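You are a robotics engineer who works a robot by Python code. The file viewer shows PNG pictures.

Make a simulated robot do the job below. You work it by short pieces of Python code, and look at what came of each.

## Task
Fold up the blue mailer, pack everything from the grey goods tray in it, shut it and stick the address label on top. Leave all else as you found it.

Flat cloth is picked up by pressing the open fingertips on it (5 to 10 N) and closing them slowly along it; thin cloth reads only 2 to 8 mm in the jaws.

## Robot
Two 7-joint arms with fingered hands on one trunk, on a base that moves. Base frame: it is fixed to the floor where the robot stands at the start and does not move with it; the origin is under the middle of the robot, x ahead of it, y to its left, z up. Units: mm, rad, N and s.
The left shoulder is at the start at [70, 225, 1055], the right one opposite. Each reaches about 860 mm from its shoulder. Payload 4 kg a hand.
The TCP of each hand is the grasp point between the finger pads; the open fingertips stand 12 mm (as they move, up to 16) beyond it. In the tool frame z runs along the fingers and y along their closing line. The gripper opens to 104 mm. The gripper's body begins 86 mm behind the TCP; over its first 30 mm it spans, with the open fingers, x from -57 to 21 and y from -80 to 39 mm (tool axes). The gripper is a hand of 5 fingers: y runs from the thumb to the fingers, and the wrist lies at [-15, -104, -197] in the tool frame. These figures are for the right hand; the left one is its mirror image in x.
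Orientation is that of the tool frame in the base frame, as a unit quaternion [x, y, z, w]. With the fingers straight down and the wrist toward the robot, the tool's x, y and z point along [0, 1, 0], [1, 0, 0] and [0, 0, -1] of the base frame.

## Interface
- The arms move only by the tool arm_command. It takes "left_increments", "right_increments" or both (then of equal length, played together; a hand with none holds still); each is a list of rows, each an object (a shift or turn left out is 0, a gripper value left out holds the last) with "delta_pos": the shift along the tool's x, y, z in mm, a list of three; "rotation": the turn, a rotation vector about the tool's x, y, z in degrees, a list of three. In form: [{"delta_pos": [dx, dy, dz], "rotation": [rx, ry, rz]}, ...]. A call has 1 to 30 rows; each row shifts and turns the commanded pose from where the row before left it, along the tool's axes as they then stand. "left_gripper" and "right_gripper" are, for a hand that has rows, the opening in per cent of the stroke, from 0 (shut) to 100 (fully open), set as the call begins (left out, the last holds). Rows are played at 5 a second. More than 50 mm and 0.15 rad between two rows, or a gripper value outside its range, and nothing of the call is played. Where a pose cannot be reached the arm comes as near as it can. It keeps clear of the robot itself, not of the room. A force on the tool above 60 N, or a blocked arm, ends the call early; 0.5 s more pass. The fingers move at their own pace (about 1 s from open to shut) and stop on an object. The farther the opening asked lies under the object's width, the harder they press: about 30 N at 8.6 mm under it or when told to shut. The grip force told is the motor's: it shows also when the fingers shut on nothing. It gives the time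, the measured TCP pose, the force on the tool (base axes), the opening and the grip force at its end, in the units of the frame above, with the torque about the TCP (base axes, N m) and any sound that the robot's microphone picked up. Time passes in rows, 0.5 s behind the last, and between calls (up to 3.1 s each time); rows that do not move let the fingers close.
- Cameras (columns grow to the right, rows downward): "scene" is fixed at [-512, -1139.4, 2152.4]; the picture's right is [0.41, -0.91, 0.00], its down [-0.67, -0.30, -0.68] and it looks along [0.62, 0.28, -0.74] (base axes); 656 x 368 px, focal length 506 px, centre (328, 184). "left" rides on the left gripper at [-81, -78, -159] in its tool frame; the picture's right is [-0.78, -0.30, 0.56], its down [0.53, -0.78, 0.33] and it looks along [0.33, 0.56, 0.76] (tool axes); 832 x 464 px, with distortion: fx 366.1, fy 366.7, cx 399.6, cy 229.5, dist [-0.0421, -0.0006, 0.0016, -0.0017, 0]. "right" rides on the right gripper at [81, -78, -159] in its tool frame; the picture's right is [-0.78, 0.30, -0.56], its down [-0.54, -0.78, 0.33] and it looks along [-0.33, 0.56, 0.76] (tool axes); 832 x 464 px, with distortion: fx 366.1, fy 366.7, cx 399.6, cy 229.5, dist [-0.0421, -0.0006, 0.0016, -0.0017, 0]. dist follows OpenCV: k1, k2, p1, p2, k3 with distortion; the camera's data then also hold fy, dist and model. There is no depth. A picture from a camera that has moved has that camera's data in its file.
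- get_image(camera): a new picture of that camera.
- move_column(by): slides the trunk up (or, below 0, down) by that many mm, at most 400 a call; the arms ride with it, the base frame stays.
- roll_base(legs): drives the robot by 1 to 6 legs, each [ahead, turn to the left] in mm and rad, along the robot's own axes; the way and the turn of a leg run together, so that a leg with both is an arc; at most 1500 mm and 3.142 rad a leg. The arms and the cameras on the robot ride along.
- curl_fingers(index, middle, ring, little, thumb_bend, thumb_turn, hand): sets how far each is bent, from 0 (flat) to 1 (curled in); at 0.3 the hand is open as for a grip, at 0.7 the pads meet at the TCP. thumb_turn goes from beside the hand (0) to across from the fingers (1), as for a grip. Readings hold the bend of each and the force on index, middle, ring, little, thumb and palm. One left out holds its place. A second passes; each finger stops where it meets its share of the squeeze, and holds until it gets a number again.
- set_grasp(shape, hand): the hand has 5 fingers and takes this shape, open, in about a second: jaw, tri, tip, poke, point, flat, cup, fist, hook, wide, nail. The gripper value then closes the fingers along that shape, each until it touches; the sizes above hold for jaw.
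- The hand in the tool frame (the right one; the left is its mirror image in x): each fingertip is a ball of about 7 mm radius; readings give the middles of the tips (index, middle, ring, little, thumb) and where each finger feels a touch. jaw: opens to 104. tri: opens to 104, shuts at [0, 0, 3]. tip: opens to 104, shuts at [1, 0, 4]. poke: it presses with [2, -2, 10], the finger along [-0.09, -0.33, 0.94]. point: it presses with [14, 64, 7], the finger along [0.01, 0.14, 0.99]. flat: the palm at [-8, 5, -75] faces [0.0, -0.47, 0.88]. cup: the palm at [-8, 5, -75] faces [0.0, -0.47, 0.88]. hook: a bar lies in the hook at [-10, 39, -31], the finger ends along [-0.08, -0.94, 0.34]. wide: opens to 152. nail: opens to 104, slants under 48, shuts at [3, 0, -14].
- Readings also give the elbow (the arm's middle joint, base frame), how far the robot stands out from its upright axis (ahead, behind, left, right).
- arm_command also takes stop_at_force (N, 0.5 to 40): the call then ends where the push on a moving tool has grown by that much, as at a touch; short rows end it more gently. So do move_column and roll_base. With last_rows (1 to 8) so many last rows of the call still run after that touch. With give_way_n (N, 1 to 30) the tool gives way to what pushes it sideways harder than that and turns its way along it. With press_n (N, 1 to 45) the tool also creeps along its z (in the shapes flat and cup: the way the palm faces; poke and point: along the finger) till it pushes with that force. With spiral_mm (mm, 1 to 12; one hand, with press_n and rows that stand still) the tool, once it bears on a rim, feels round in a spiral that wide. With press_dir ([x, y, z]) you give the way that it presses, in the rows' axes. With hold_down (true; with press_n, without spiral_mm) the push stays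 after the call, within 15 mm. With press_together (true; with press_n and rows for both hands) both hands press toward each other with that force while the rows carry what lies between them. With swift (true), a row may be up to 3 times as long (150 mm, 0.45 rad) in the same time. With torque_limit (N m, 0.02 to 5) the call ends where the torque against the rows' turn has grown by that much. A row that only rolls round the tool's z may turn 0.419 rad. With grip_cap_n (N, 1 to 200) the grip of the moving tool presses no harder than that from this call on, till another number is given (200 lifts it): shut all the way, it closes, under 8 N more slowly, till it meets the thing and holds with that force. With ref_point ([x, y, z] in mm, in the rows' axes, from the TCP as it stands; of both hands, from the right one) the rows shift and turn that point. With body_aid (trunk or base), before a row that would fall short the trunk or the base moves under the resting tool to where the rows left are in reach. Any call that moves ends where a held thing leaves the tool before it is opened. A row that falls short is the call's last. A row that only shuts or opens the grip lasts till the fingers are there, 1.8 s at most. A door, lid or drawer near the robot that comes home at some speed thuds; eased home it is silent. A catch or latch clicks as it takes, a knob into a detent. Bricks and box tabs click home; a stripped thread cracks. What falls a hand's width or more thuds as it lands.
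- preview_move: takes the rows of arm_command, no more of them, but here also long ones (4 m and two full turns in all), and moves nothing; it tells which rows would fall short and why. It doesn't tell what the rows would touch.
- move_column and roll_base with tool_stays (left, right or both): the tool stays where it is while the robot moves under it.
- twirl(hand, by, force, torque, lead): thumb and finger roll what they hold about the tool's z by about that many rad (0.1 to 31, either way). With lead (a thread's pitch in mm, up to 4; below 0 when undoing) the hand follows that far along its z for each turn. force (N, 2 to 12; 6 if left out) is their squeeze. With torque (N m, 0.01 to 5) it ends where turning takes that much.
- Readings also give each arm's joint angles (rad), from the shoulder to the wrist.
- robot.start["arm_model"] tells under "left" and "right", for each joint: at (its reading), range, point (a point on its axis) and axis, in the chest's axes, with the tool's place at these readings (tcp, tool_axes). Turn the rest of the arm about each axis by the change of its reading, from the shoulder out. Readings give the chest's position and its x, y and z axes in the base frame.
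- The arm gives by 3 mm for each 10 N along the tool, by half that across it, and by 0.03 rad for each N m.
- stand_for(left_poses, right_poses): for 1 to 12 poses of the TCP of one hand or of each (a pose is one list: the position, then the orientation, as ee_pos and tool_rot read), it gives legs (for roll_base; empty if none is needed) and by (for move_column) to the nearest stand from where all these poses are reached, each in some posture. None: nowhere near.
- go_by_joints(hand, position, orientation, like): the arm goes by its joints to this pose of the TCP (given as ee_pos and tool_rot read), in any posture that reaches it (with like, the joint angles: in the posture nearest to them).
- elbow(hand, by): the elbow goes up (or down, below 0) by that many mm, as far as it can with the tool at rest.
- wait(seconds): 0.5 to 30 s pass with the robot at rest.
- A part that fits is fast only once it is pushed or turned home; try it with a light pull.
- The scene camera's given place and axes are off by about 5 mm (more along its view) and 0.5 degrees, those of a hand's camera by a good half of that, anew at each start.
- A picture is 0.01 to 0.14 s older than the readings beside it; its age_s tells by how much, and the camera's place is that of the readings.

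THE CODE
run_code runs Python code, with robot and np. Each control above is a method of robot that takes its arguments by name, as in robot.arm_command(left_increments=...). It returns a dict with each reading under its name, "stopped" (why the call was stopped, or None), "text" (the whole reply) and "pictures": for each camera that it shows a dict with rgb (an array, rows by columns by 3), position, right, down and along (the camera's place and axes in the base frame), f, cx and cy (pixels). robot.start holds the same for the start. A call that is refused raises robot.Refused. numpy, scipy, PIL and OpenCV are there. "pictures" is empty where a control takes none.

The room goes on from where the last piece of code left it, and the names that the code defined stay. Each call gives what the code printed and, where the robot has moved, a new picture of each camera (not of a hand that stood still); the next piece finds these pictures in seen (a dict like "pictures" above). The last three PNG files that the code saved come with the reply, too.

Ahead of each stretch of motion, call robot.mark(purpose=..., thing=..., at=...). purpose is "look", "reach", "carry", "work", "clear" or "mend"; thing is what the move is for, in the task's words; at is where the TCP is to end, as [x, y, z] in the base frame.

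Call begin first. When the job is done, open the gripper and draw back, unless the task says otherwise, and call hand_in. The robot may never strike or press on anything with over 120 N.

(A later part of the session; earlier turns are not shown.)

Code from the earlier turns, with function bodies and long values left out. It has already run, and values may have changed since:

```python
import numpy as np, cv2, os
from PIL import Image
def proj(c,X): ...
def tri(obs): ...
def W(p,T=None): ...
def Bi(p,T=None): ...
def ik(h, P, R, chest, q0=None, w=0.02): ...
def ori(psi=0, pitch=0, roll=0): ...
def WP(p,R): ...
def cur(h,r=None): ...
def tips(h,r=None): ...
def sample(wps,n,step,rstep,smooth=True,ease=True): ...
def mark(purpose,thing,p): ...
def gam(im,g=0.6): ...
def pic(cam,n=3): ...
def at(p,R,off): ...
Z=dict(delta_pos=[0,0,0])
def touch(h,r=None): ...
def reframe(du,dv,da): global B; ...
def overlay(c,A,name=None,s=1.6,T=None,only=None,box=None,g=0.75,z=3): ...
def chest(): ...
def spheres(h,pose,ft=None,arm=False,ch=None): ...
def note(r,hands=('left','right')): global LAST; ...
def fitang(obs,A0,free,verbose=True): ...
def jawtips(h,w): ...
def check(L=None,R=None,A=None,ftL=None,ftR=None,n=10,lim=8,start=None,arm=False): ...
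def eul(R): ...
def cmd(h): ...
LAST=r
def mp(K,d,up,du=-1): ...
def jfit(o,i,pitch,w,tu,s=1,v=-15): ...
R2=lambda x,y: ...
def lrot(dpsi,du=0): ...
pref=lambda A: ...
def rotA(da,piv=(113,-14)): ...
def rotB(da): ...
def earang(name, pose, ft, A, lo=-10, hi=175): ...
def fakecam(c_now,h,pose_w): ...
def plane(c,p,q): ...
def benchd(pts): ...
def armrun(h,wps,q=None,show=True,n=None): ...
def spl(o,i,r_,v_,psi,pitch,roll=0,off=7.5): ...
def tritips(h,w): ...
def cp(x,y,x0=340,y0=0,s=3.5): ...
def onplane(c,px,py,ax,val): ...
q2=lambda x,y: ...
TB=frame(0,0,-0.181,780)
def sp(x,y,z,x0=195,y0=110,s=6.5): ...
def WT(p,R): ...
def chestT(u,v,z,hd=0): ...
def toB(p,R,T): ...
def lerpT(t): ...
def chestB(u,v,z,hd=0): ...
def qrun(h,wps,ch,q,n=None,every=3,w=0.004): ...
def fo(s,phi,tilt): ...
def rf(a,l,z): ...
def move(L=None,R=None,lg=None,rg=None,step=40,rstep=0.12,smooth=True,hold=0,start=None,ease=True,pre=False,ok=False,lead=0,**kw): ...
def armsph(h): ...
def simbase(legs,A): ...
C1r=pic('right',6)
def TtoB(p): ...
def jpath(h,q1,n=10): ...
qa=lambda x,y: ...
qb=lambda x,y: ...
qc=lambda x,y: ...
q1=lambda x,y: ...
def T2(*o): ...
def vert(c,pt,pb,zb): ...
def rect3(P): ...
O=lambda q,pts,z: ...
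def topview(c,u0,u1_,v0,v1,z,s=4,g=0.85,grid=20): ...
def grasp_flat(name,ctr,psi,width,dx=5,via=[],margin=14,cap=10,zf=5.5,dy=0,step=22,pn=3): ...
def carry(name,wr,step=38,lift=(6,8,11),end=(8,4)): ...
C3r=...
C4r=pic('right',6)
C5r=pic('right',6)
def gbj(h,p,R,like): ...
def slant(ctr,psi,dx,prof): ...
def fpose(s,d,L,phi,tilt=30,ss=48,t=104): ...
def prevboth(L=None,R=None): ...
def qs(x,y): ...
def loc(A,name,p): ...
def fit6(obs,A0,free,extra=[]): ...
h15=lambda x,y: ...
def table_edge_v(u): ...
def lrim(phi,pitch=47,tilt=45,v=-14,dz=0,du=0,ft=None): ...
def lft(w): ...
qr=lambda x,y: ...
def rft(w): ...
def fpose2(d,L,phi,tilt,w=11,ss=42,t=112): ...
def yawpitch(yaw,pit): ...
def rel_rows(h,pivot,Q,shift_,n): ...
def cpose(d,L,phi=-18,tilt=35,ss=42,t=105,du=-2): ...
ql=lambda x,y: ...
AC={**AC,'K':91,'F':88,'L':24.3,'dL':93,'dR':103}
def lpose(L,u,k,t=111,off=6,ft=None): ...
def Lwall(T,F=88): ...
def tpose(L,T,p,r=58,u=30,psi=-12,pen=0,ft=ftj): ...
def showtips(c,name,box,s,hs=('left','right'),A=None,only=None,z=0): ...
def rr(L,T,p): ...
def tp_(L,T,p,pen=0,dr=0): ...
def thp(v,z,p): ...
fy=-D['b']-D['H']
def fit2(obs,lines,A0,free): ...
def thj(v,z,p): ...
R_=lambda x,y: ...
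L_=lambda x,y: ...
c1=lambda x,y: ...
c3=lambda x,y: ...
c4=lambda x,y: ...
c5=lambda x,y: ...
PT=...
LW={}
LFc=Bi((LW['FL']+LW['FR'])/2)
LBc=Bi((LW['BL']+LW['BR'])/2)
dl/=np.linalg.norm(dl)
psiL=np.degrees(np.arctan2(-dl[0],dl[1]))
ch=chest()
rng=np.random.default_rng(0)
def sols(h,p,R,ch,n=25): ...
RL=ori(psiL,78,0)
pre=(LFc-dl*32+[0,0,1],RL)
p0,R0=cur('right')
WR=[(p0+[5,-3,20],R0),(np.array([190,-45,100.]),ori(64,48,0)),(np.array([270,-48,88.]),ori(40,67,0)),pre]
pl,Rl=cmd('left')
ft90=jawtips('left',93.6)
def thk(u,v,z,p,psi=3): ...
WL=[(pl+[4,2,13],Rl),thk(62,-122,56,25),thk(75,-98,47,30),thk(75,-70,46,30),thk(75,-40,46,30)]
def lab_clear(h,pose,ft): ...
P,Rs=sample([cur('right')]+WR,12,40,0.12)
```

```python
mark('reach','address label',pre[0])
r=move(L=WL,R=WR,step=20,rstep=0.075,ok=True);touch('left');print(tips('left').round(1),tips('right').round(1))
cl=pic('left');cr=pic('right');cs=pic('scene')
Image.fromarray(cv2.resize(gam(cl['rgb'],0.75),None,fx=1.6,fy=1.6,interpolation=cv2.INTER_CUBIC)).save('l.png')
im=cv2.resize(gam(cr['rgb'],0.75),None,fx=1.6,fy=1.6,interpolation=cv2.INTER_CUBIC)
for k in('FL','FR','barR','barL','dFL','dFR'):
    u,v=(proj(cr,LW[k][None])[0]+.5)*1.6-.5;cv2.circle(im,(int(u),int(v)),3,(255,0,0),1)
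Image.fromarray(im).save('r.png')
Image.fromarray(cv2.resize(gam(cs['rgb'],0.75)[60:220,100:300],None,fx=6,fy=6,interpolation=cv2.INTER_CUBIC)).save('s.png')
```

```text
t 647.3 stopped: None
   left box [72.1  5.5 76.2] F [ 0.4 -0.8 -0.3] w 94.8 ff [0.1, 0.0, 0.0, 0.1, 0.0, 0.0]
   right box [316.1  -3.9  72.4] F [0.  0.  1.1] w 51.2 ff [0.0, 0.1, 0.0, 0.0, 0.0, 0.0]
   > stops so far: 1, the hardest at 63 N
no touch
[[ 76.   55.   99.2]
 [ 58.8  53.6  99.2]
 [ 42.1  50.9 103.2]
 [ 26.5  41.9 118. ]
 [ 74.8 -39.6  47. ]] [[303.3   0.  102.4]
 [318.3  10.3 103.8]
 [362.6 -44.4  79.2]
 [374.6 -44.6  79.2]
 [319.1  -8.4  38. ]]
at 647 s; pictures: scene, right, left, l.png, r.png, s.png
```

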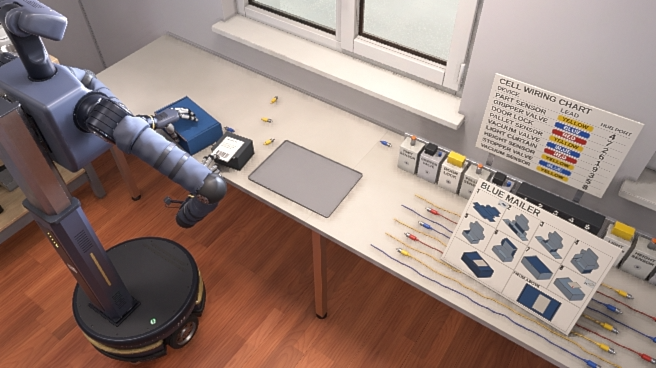

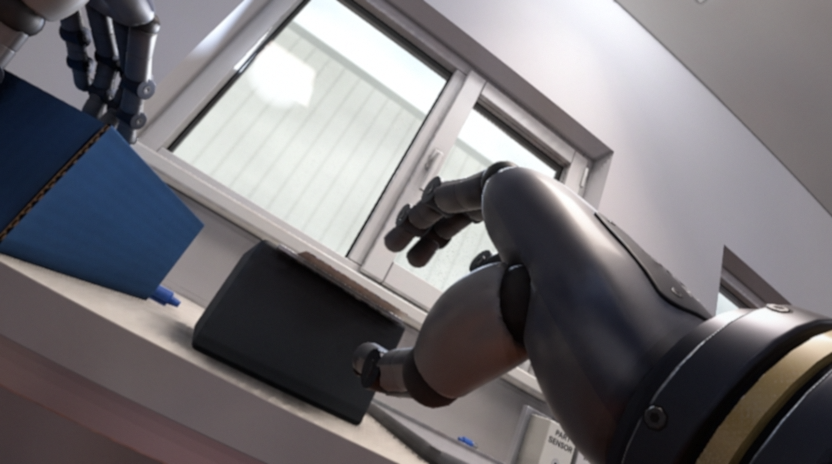

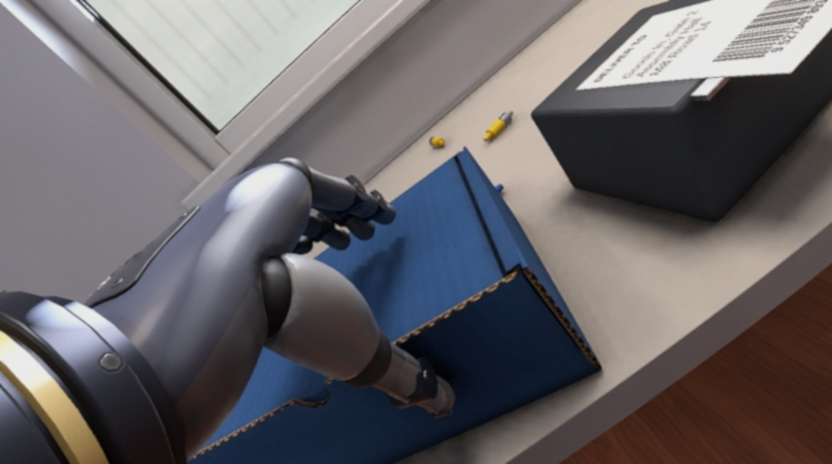

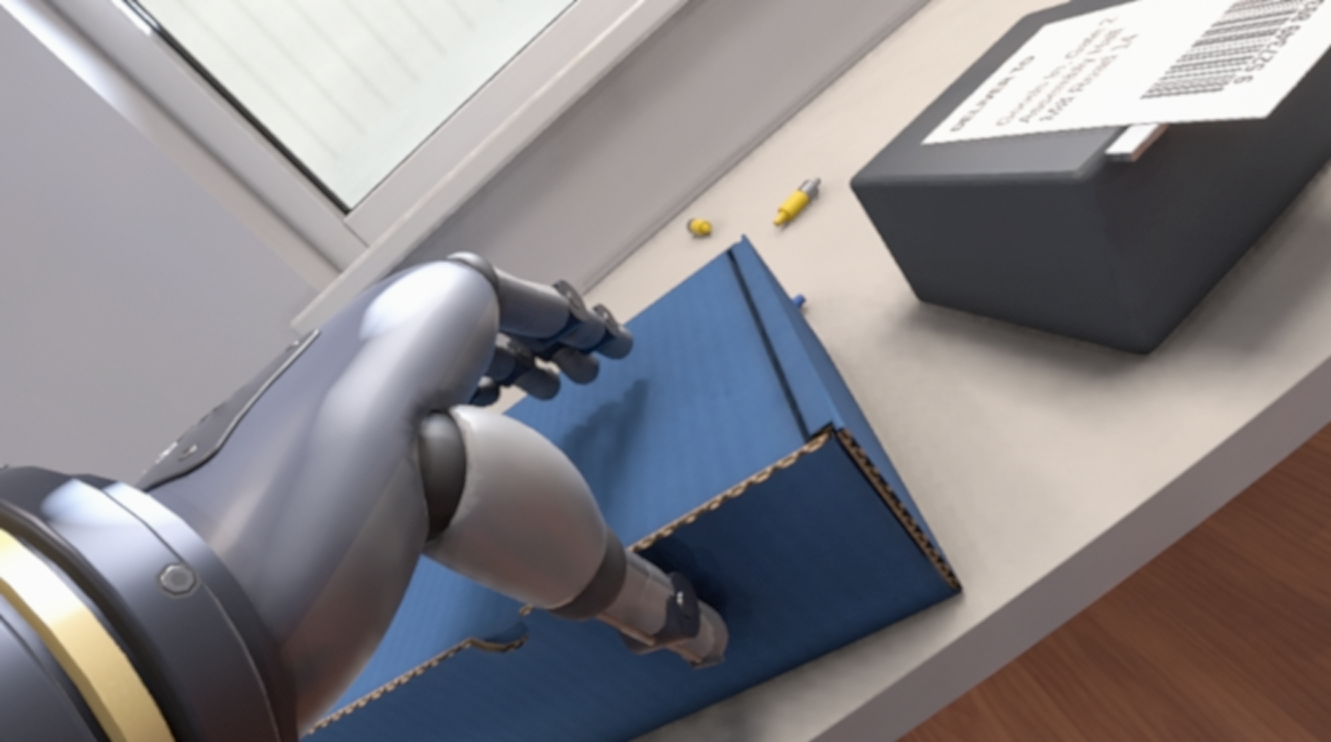

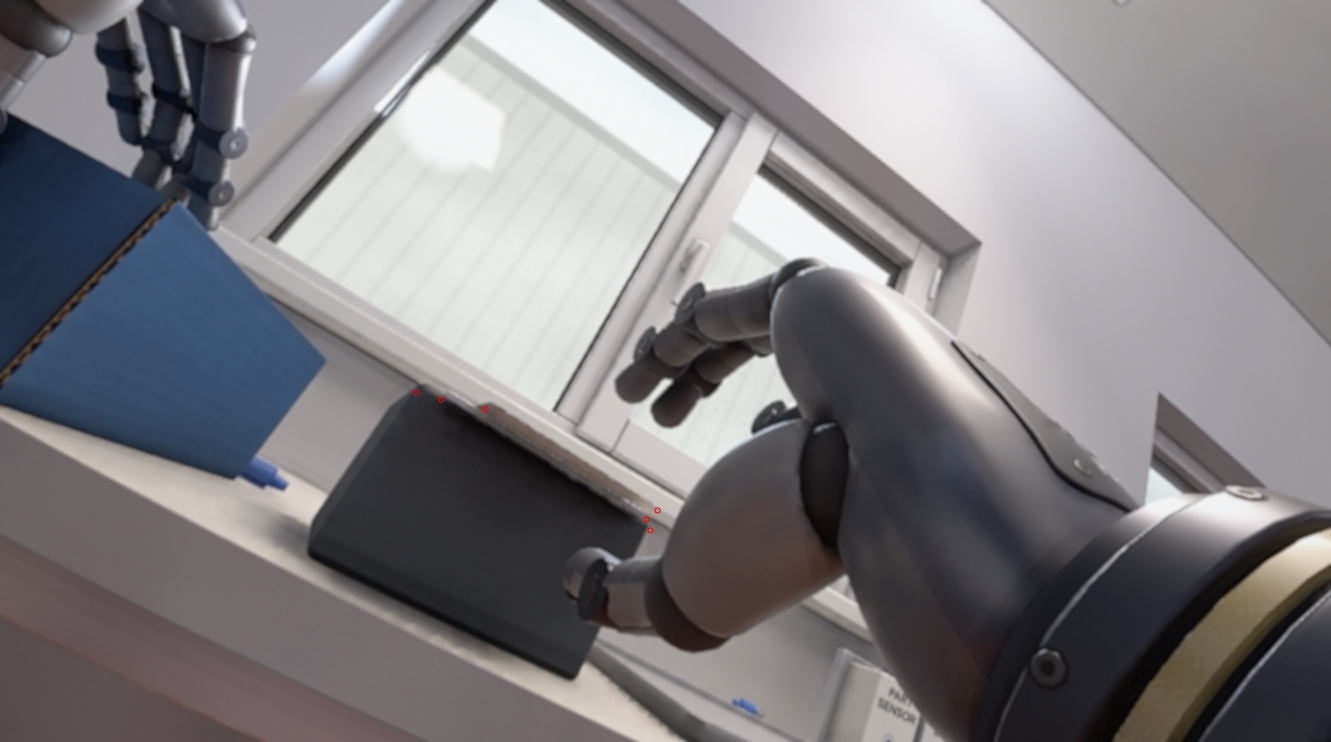

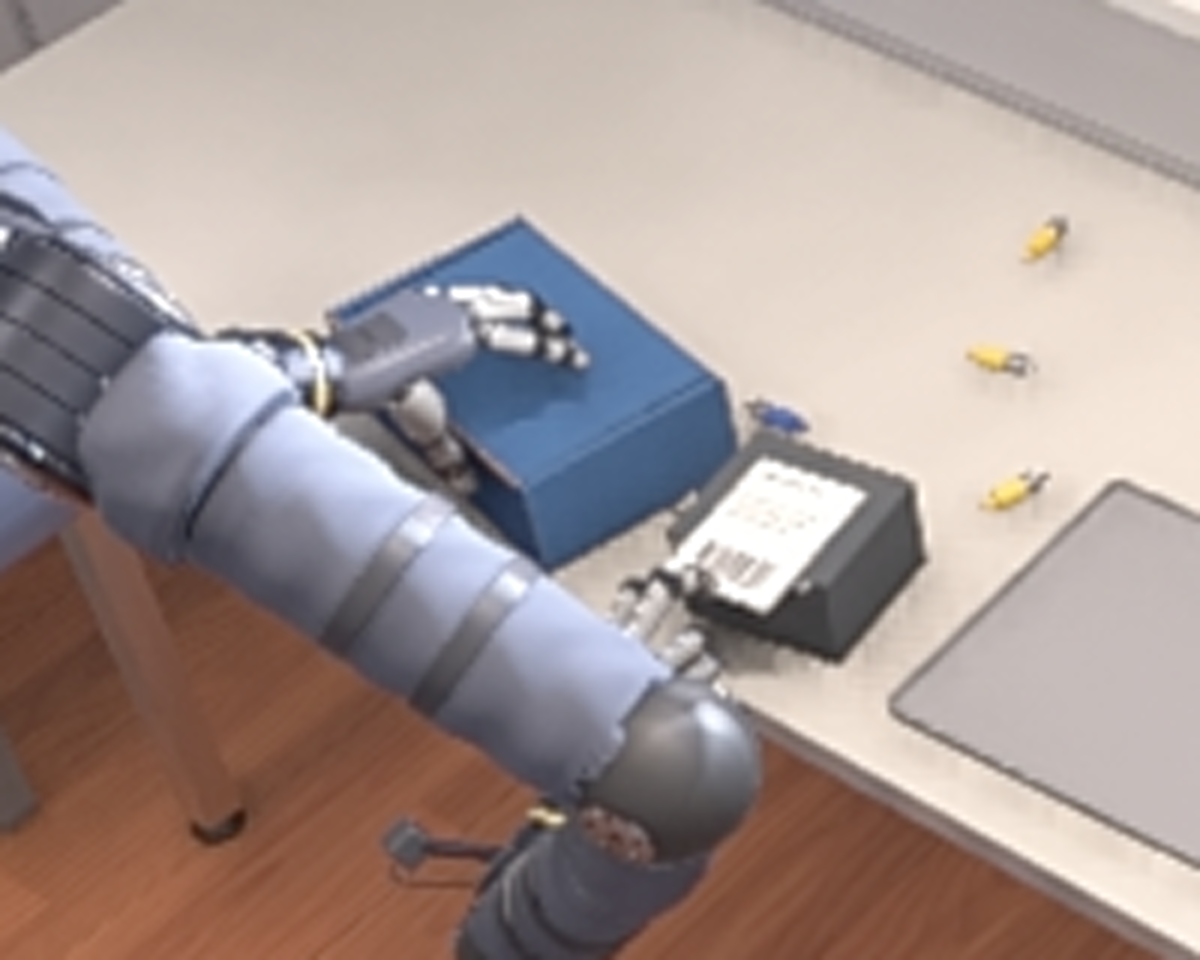

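```python
S_=lambda x,y:cp(x,y,0,0,1.6)
obs=[(cl,('base',122,-78,0),S_(961,591)),(cl,('oR',119.3+78,-76.8,0),S_(841,430)),(cl,('oR',119.3+78,76.8,0),S_(745,237)),(cl,('F',-10.5,fy,0),S_(472,641)),
(cr,('oR',119.3+78,-76.8,0),S_(178,200)),(cr,('oR',119.3+78,76.8,0),S_(326,360)),(cr,('base',122,78,0),S_(235,479))]
Af=fitang(obs,{**AC,'du':-15,'dv':30,'da':12},['du','dv','da'])
overlay(cl,Af,'l.png',s=2.6,only=['L','F','rR','oR'],box=(170,100,640,464),z=0)
for k,p in (('FL',(1267,117)),('BL',(923,142))): print(k,(proj(cl,LW[k][None])[0]*1.6).round(),p,Bi(LW[k]).round(1),np.round(onplane(cl,*S_(*p),2,70.3),1))
im=cv2.resize(gam(cr['rgb'],0.55)[200:400,240:440],None,fx=6,fy=6,interpolation=cv2.INTER_CUBIC)
for k in('FL','FR','barR','barL','dFL','dFR'):
    u,v=(proj(cr,LW[k][None])[0]-[240,200]+.5)*6-.5;cv2.circle(im,(int(u),int(v)),4,(255,0,0),1);cv2.putText(im,k,(int(u)+5,int(v)-5),0,0.5,(255,0,0),1)
Image.fromarray(im).save('r.png')
print(cur('right')[0],cmd('right')[0],np.round(eul(cur('right')[1]),1),pre[0],LAST['right_joint angles'],Bi(cr['position']).round())
```

```text
{'du': 15.6, 'dv': 44.1, 'da': 3.8} res [ 4.7  0.  -4.  -5.7 -2.5 -3.7 -3.   1.  -1.2 -4.4  1.2 -3.1  2.1  1.4]
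FL [1265.  127.] (1267, 117) [258.9   7.   68.9] [260.7   8.3  70.3]
BL [921. 143.] (923, 142) [211.4 111.   72.1] [213.1 115.7  70.3]
[316.07135068  -3.94744065  72.4       ] [316.07135068  -3.94744065  72.4       ] [25. 76. -1.] [307.63018868  -5.79334621  70.65789906] [0.398, 1.031, -1.899, 1.721, -1.735, -1.82, 2.447] [ 314. -192.   30.]
at 647 s; pictures: l.png, r.png
```

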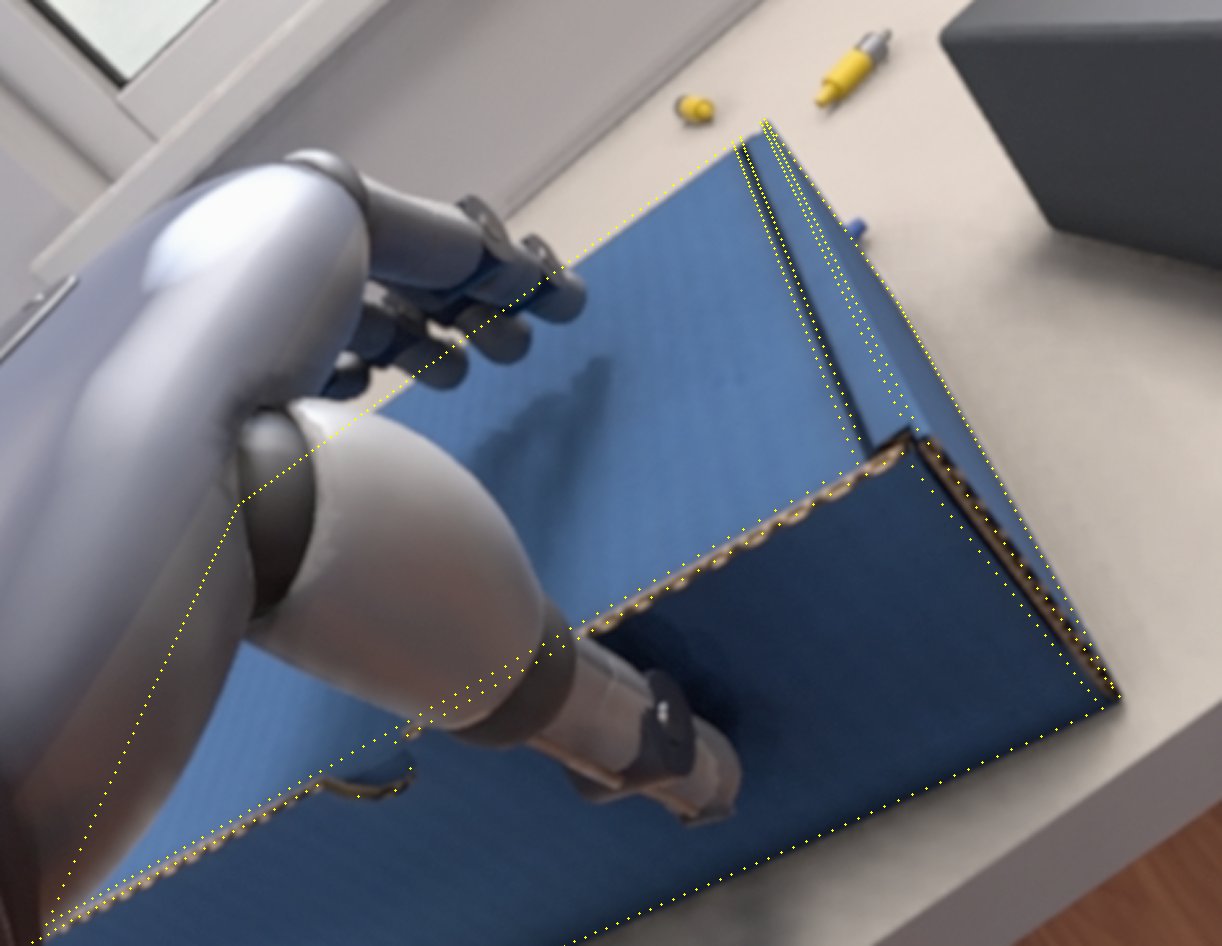

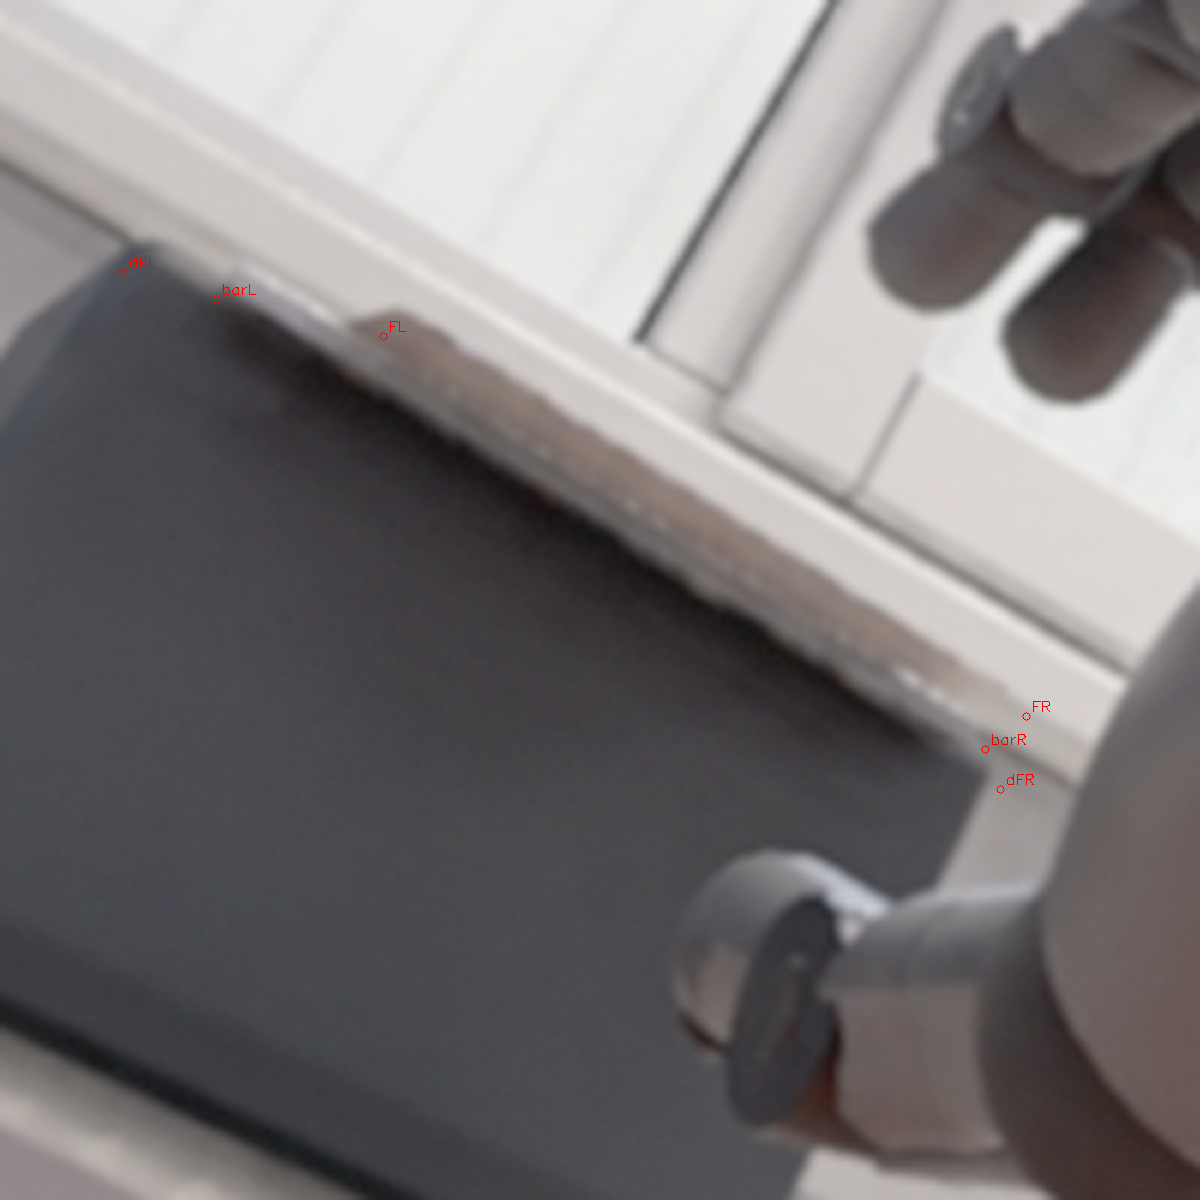

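```python
reframe(Af['du'],Af['dv'],Af['da'])
print('box in table',Bi(W(np.array([[0,0,0],[122,-78,0],[122,78,0],[-122,-78,0.]])),TB).round())
LFc=Bi((LW['FL']+LW['FR'])/2)+[1,0.6,0];LBc=Bi((LW['BL']+LW['BR'])/2)+[1,0.6,0];dl=(LBc-LFc);dl[2]=0;dl/=np.linalg.norm(dl);psiL=np.degrees(np.arctan2(-dl[0],dl[1]));LFc[2]=71.5;print(LFc.round(1),round(psiL,1))
RL=ori(psiL,76,0);pin=(LFc+dl*7,RL)
WR=[(LFc-dl*14,RL),pin]
print(lab_clear('right',pin,rft(26)),'|',lab_clear('right',pin,rft(1)))
if move(R=WR,step=12,pre=True):
    mark('reach','address label',pin[0])
    r=move(R=WR,rg=25,step=10,hold=1)
    print(pin[0].round(1),tips('right').round(1),r['right_joint angles'],np.round(eul(cur('right')[1]),1));touch('right')
    cl=pic('left');cr=pic('right')
    im=cv2.resize(gam(cr['rgb'],0.55)[160:400,240:520],None,fx=4.5,fy=4.5,interpolation=cv2.INTER_CUBIC)
    for k in('FL','FR','barR','barL','dFL','dFR'):
        u,v=(proj(cr,LW[k][None])[0]-[240,160]+.5)*4.5-.5;cv2.circle(im,(int(u),int(v)),4,(255,0,0),1);cv2.putText(im,k,(int(u)+5,int(v)-5),0,0.5,(255,0,0),1)
    p,R=cur('right');u,v=(proj(cr,W((p+R@[0,0,3.5])[None]))[0]-[240,160]+.5)*4.5-.5;cv2.circle(im,(int(u),int(v)),5,(0,255,0),2)
    Image.fromarray(im).save('r.png')
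    Image.fromarray(cv2.resize(gam(cl['rgb'],0.75)[0:230,560:832],None,fx=4,fy=4,interpolation=cv2.INTER_CUBIC)).save('l.png')
```

```text
frame [681.9  21.  780. ] -22.87
box in table [[-143.  667.    0.]
 [ -41.  564.    0.]
 [  -7.  717.    0.]
 [-279.  617.    0.]]
[277.6 -38.7  71.5] 21.0
label:Ttip 11 disp:Itip 20 bar:Itip 14 table:T 33 | label:Ttip -1 disp:Itip 15 bar:Itip 7 table:T 46
4 rows: ['every row is in reach']
t 649.4 stopped: None
   left box [ 53.9 -42.4  76.2] F [ 0.2 -0.2 -0.4] w 94.6 ff [0.0, 0.1, 0.0, 0.0, 0.0, 0.0]
   right box [273.2 -33.6  71.2] F [-0.2 -0.4  0.1] w 26.9 ff [0.0, 0.0, 0.1, 0.0, 0.0, 0.1]
   > stops so far: 1, the hardest at 63 N
[275.1 -32.1  71.5] [[261.7 -29.2  90. ]
 [278.7 -22.7  89.6]
 [315.7 -75.8  77.4]
 [328.6 -78.3  78. ]
 [274.1 -35.6  50.1]] [0.445, 0.99, -1.852, 1.7, -1.677, -1.74, 2.459] [21. 76. -0.]
no touch
at 649 s; pictures: scene, right, r.png, l.png
```

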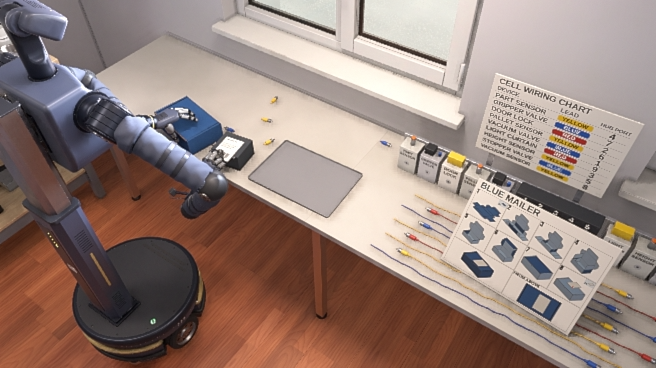

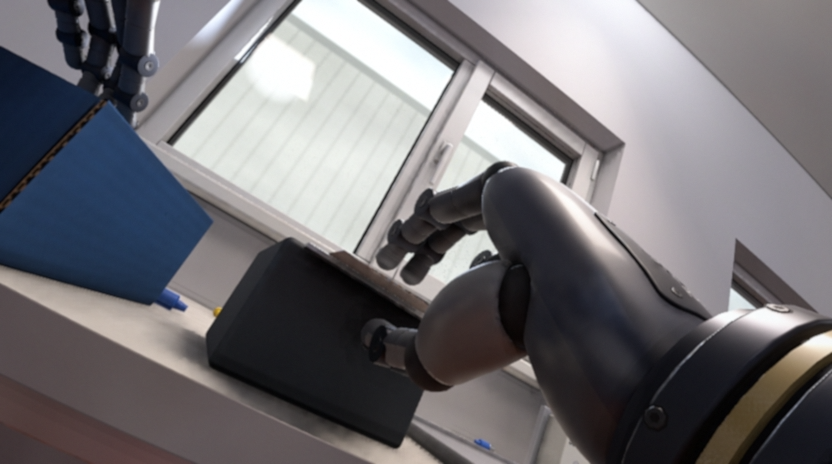

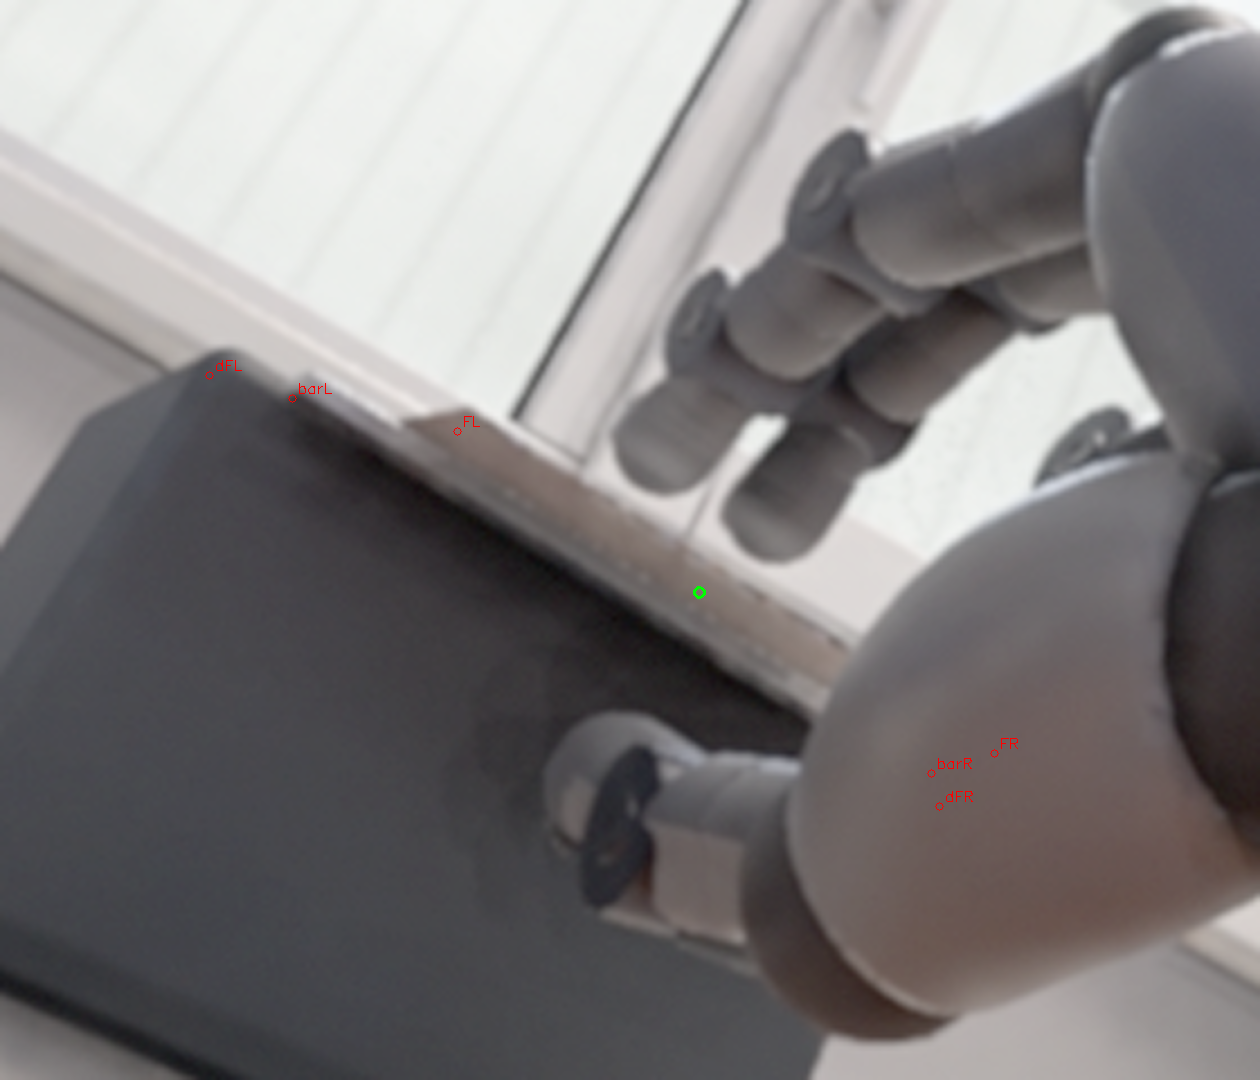

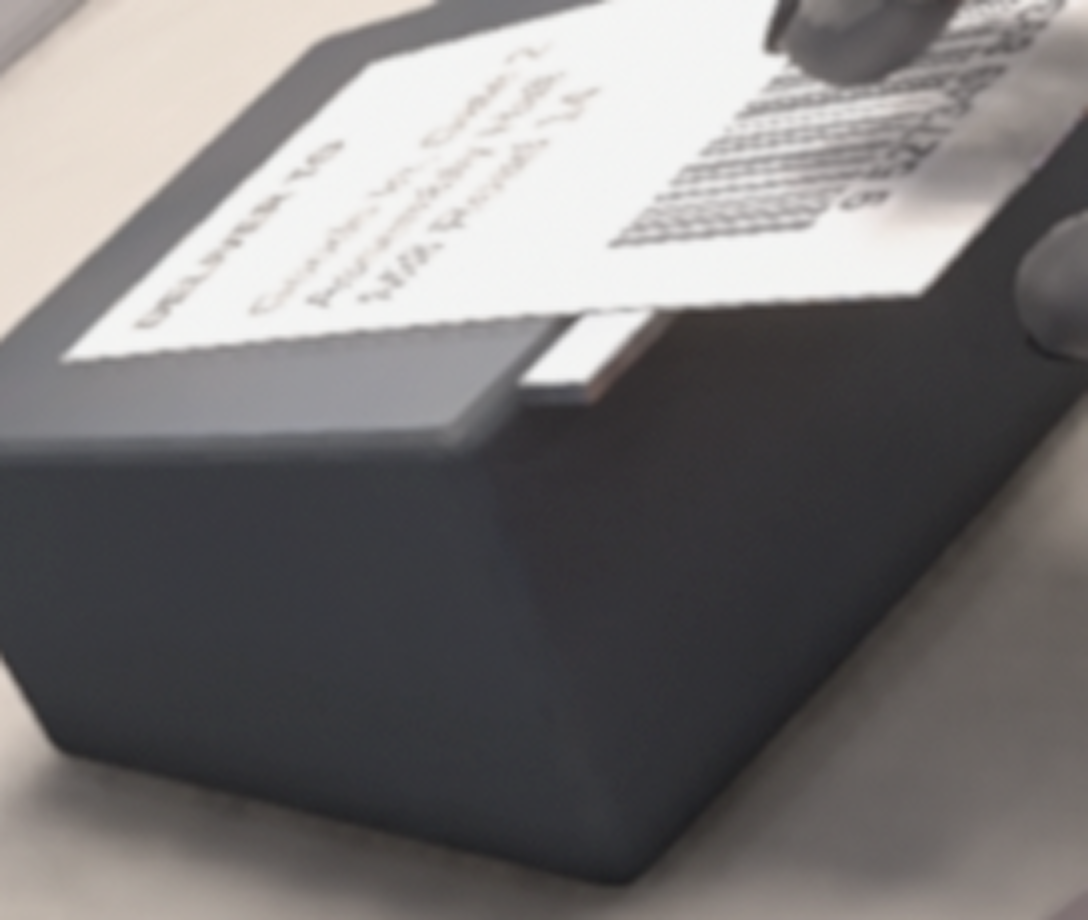

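```python
l_=lambda x,y:(cl,cp(x,y,560,0,4));r_=lambda x,y:(cr,cp(x,y,240,160,4.5))
el=np.array([dl[1],-dl[0],0])
FLn,e=T2(l_(918,294),r_(466,405));print('FL',FLn,e)
for n,a,b in (('index',(855,18),(665,440)),('thumb',(1083,287),(612,783))):
    X,e=T2(l_(*a),r_(*b));print(n,X,e,'lat %.1f depth %.1f dz %.1f'%((X-FLn)@el-38.5,(X-FLn)@dl,X[2]-FLn[2]))
X,e=T2(l_(585,400),r_(300,395));print('bar front-left-bottom',X,e,(X-FLn)@dl)
print([(round((t-FLn)@dl,1),round(t[2]-FLn[2],1)) for t in tips('right')])
```

```text
FL [239.9 -53.8  71.8] [0.2 0.2]
index [260.3 -27.7  85.8] [0.1 0.1] lat -10.1 depth 17.1 dz 14.0
thumb [272.1 -33.4  46.2] [0. 0.] lat -1.1 depth 7.5 dz -25.6
bar front-left-bottom [220.6 -34.   68.9] [0.3 0.3] 25.402721710081565
[(np.float64(15.2), np.float64(18.2)), (np.float64(15.1), np.float64(17.8)), (np.float64(-47.6), np.float64(5.6)), (np.float64(-54.7), np.float64(6.2)), (np.float64(4.7), np.float64(-21.7))]
at 649 s; pictures: none, as the robot has not moved
```

```python
p0,R0=cur('right');w=(p0+[0,0,4.8]+el*1.0,R0)
mark('reach','address label',w[0])
r=move(R=[w],step=10)
r=note(robot.arm_command(right_increments=[Z],right_gripper=0,grip_cap_n=14));touch('right');print(r['right_finger_force'],tips('right').round(1))
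def views():
    global cl,cr
    cl=pic('left');cr=pic('right')
    Image.fromarray(cv2.resize(gam(cr['rgb'],0.55)[140:400,200:520],None,fx=4,fy=4,interpolation=cv2.INTER_CUBIC)).save('r.png')
    Image.fromarray(cv2.resize(gam(cl['rgb'],0.75)[0:230,560:832],None,fx=4,fy=4,interpolation=cv2.INTER_CUBIC)).save('l.png')
views()
```

```text
t 650.0 stopped: None
   left box [ 53.9 -42.5  76.2] F [ 0.1 -0.2 -0.4] w 94.6 ff [0.0, 0.1, 0.0, 0.1, 0.1, 0.1]
   right box [275.3 -33.8  76.3] F [ 0.3  0.6 -0.2] w 26.9 ff [0.1, 0.1, 0.0, 0.0, 0.0, 0.1]
   > stops so far: 1, the hardest at 63 N
t 651.5 stopped: None
   left box [ 53.9 -42.4  76.1] F [ 0.  -0.3  0.4] w 94.6 ff [0.0, 0.0, 0.1, 0.0, 0.0, 0.1]
   right box [275.6 -32.9  76.2] F [ 1.3 -1.3  2.7] w 0.1 ff [3.1, 1.7, 0.0, 0.0, 2.6, 0.1]
   > stops so far: 1, the hardest at 63 N
I at [265.3 -30.8  74.1] off [ 0.1  0.1 -5.7]
M at [281.9 -25.   74.8] off [ 0.8  0.  -6.1]
T at [275.  -32.   74.1] off [-0.1 -0.9  5.9]
14.4 [[265.2 -30.9  79.8]
 [281.1 -25.   80.9]
 [318.  -75.2  82.3]
 [330.9 -77.7  82.9]
 [275.1 -31.1  68.2]]
at 651 s; pictures: scene, right, r.png, l.png
```

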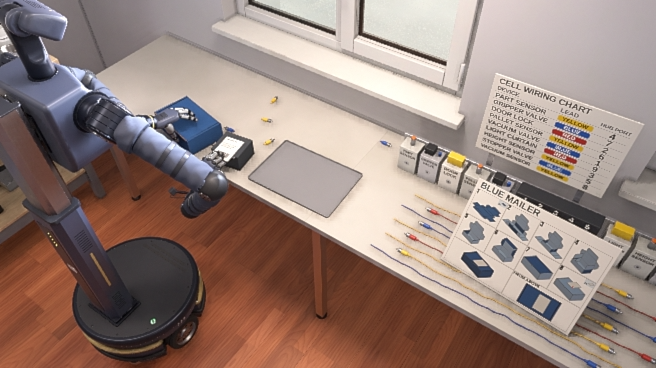

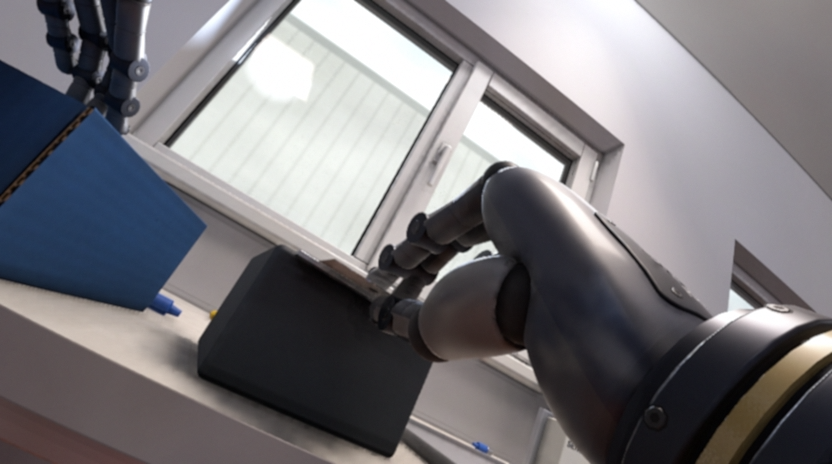

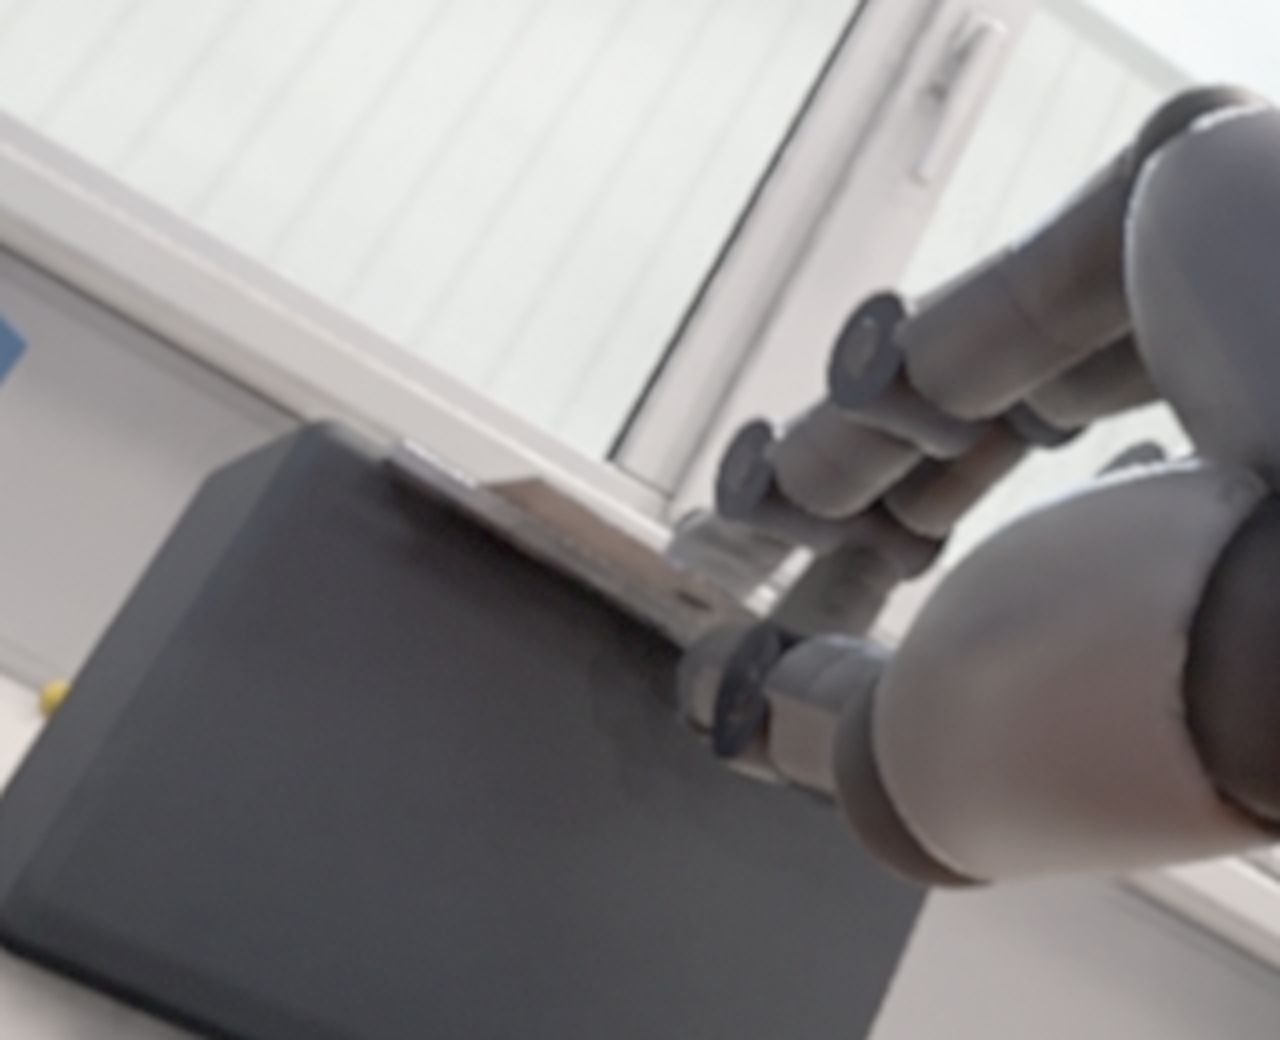

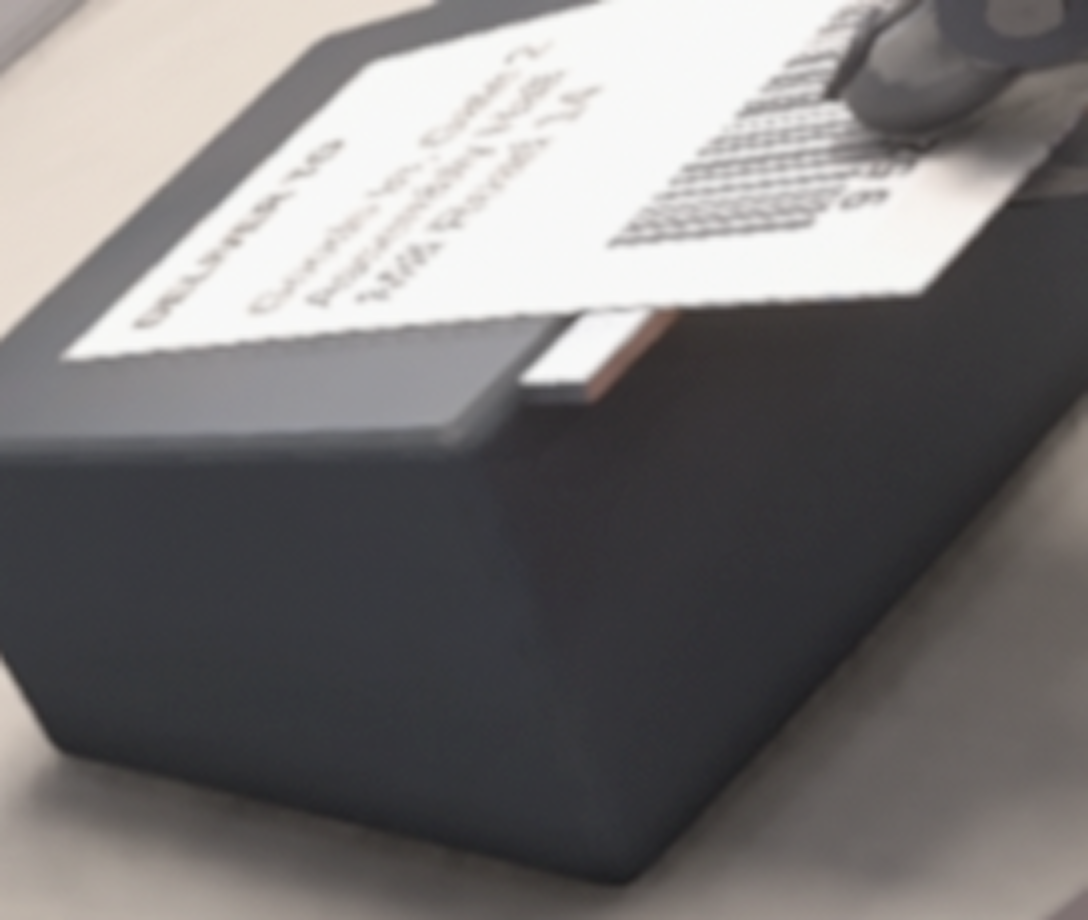

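```python
p0,R0=cur('right');WR=[(p0-dl*6+[0,0,12],R0),(p0-dl*14+[0,0,30],R0)]
mark('carry','address label',WR[-1][0])
r=move(R=WR,rg=0,step=4,lead=1,stop_at_force=12,grip_cap_n=28,ok=True);touch('right');print(r['right_finger_force'],tips('right').round(1))
views()
```

```text
t 653.8 stopped: None
   left box [ 53.7 -42.1  75.8] F [ 0.4 -0.1  0.2] w 94.6 ff [0.1, 0.0, 0.1, 0.1, 0.0, 0.0]
   right box [279.9 -46.7 107.4] F [ 0.3  0.1 -0.3] w 0.1 ff [14.0, 13.4, 0.0, 0.1, 27.2, 0.1]
   > stops so far: 1, the hardest at 63 N
I at [269.8 -47.3 105.1] off [ 0.7 -1.  -3.9]
M at [287.4 -40.6 106.2] off [ 1.1 -1.4 -4.8]
T at [279.2 -44.7 105.5] off [-0.7  1.   5.3]
27.7 [[269.1 -46.3 109.1]
 [286.3 -39.2 111. ]
 [326.1 -99.  120. ]
 [338.9 -98.8 118.8]
 [279.9 -45.7 100.3]]
at 654 s; pictures: scene, right, r.png, l.png
```

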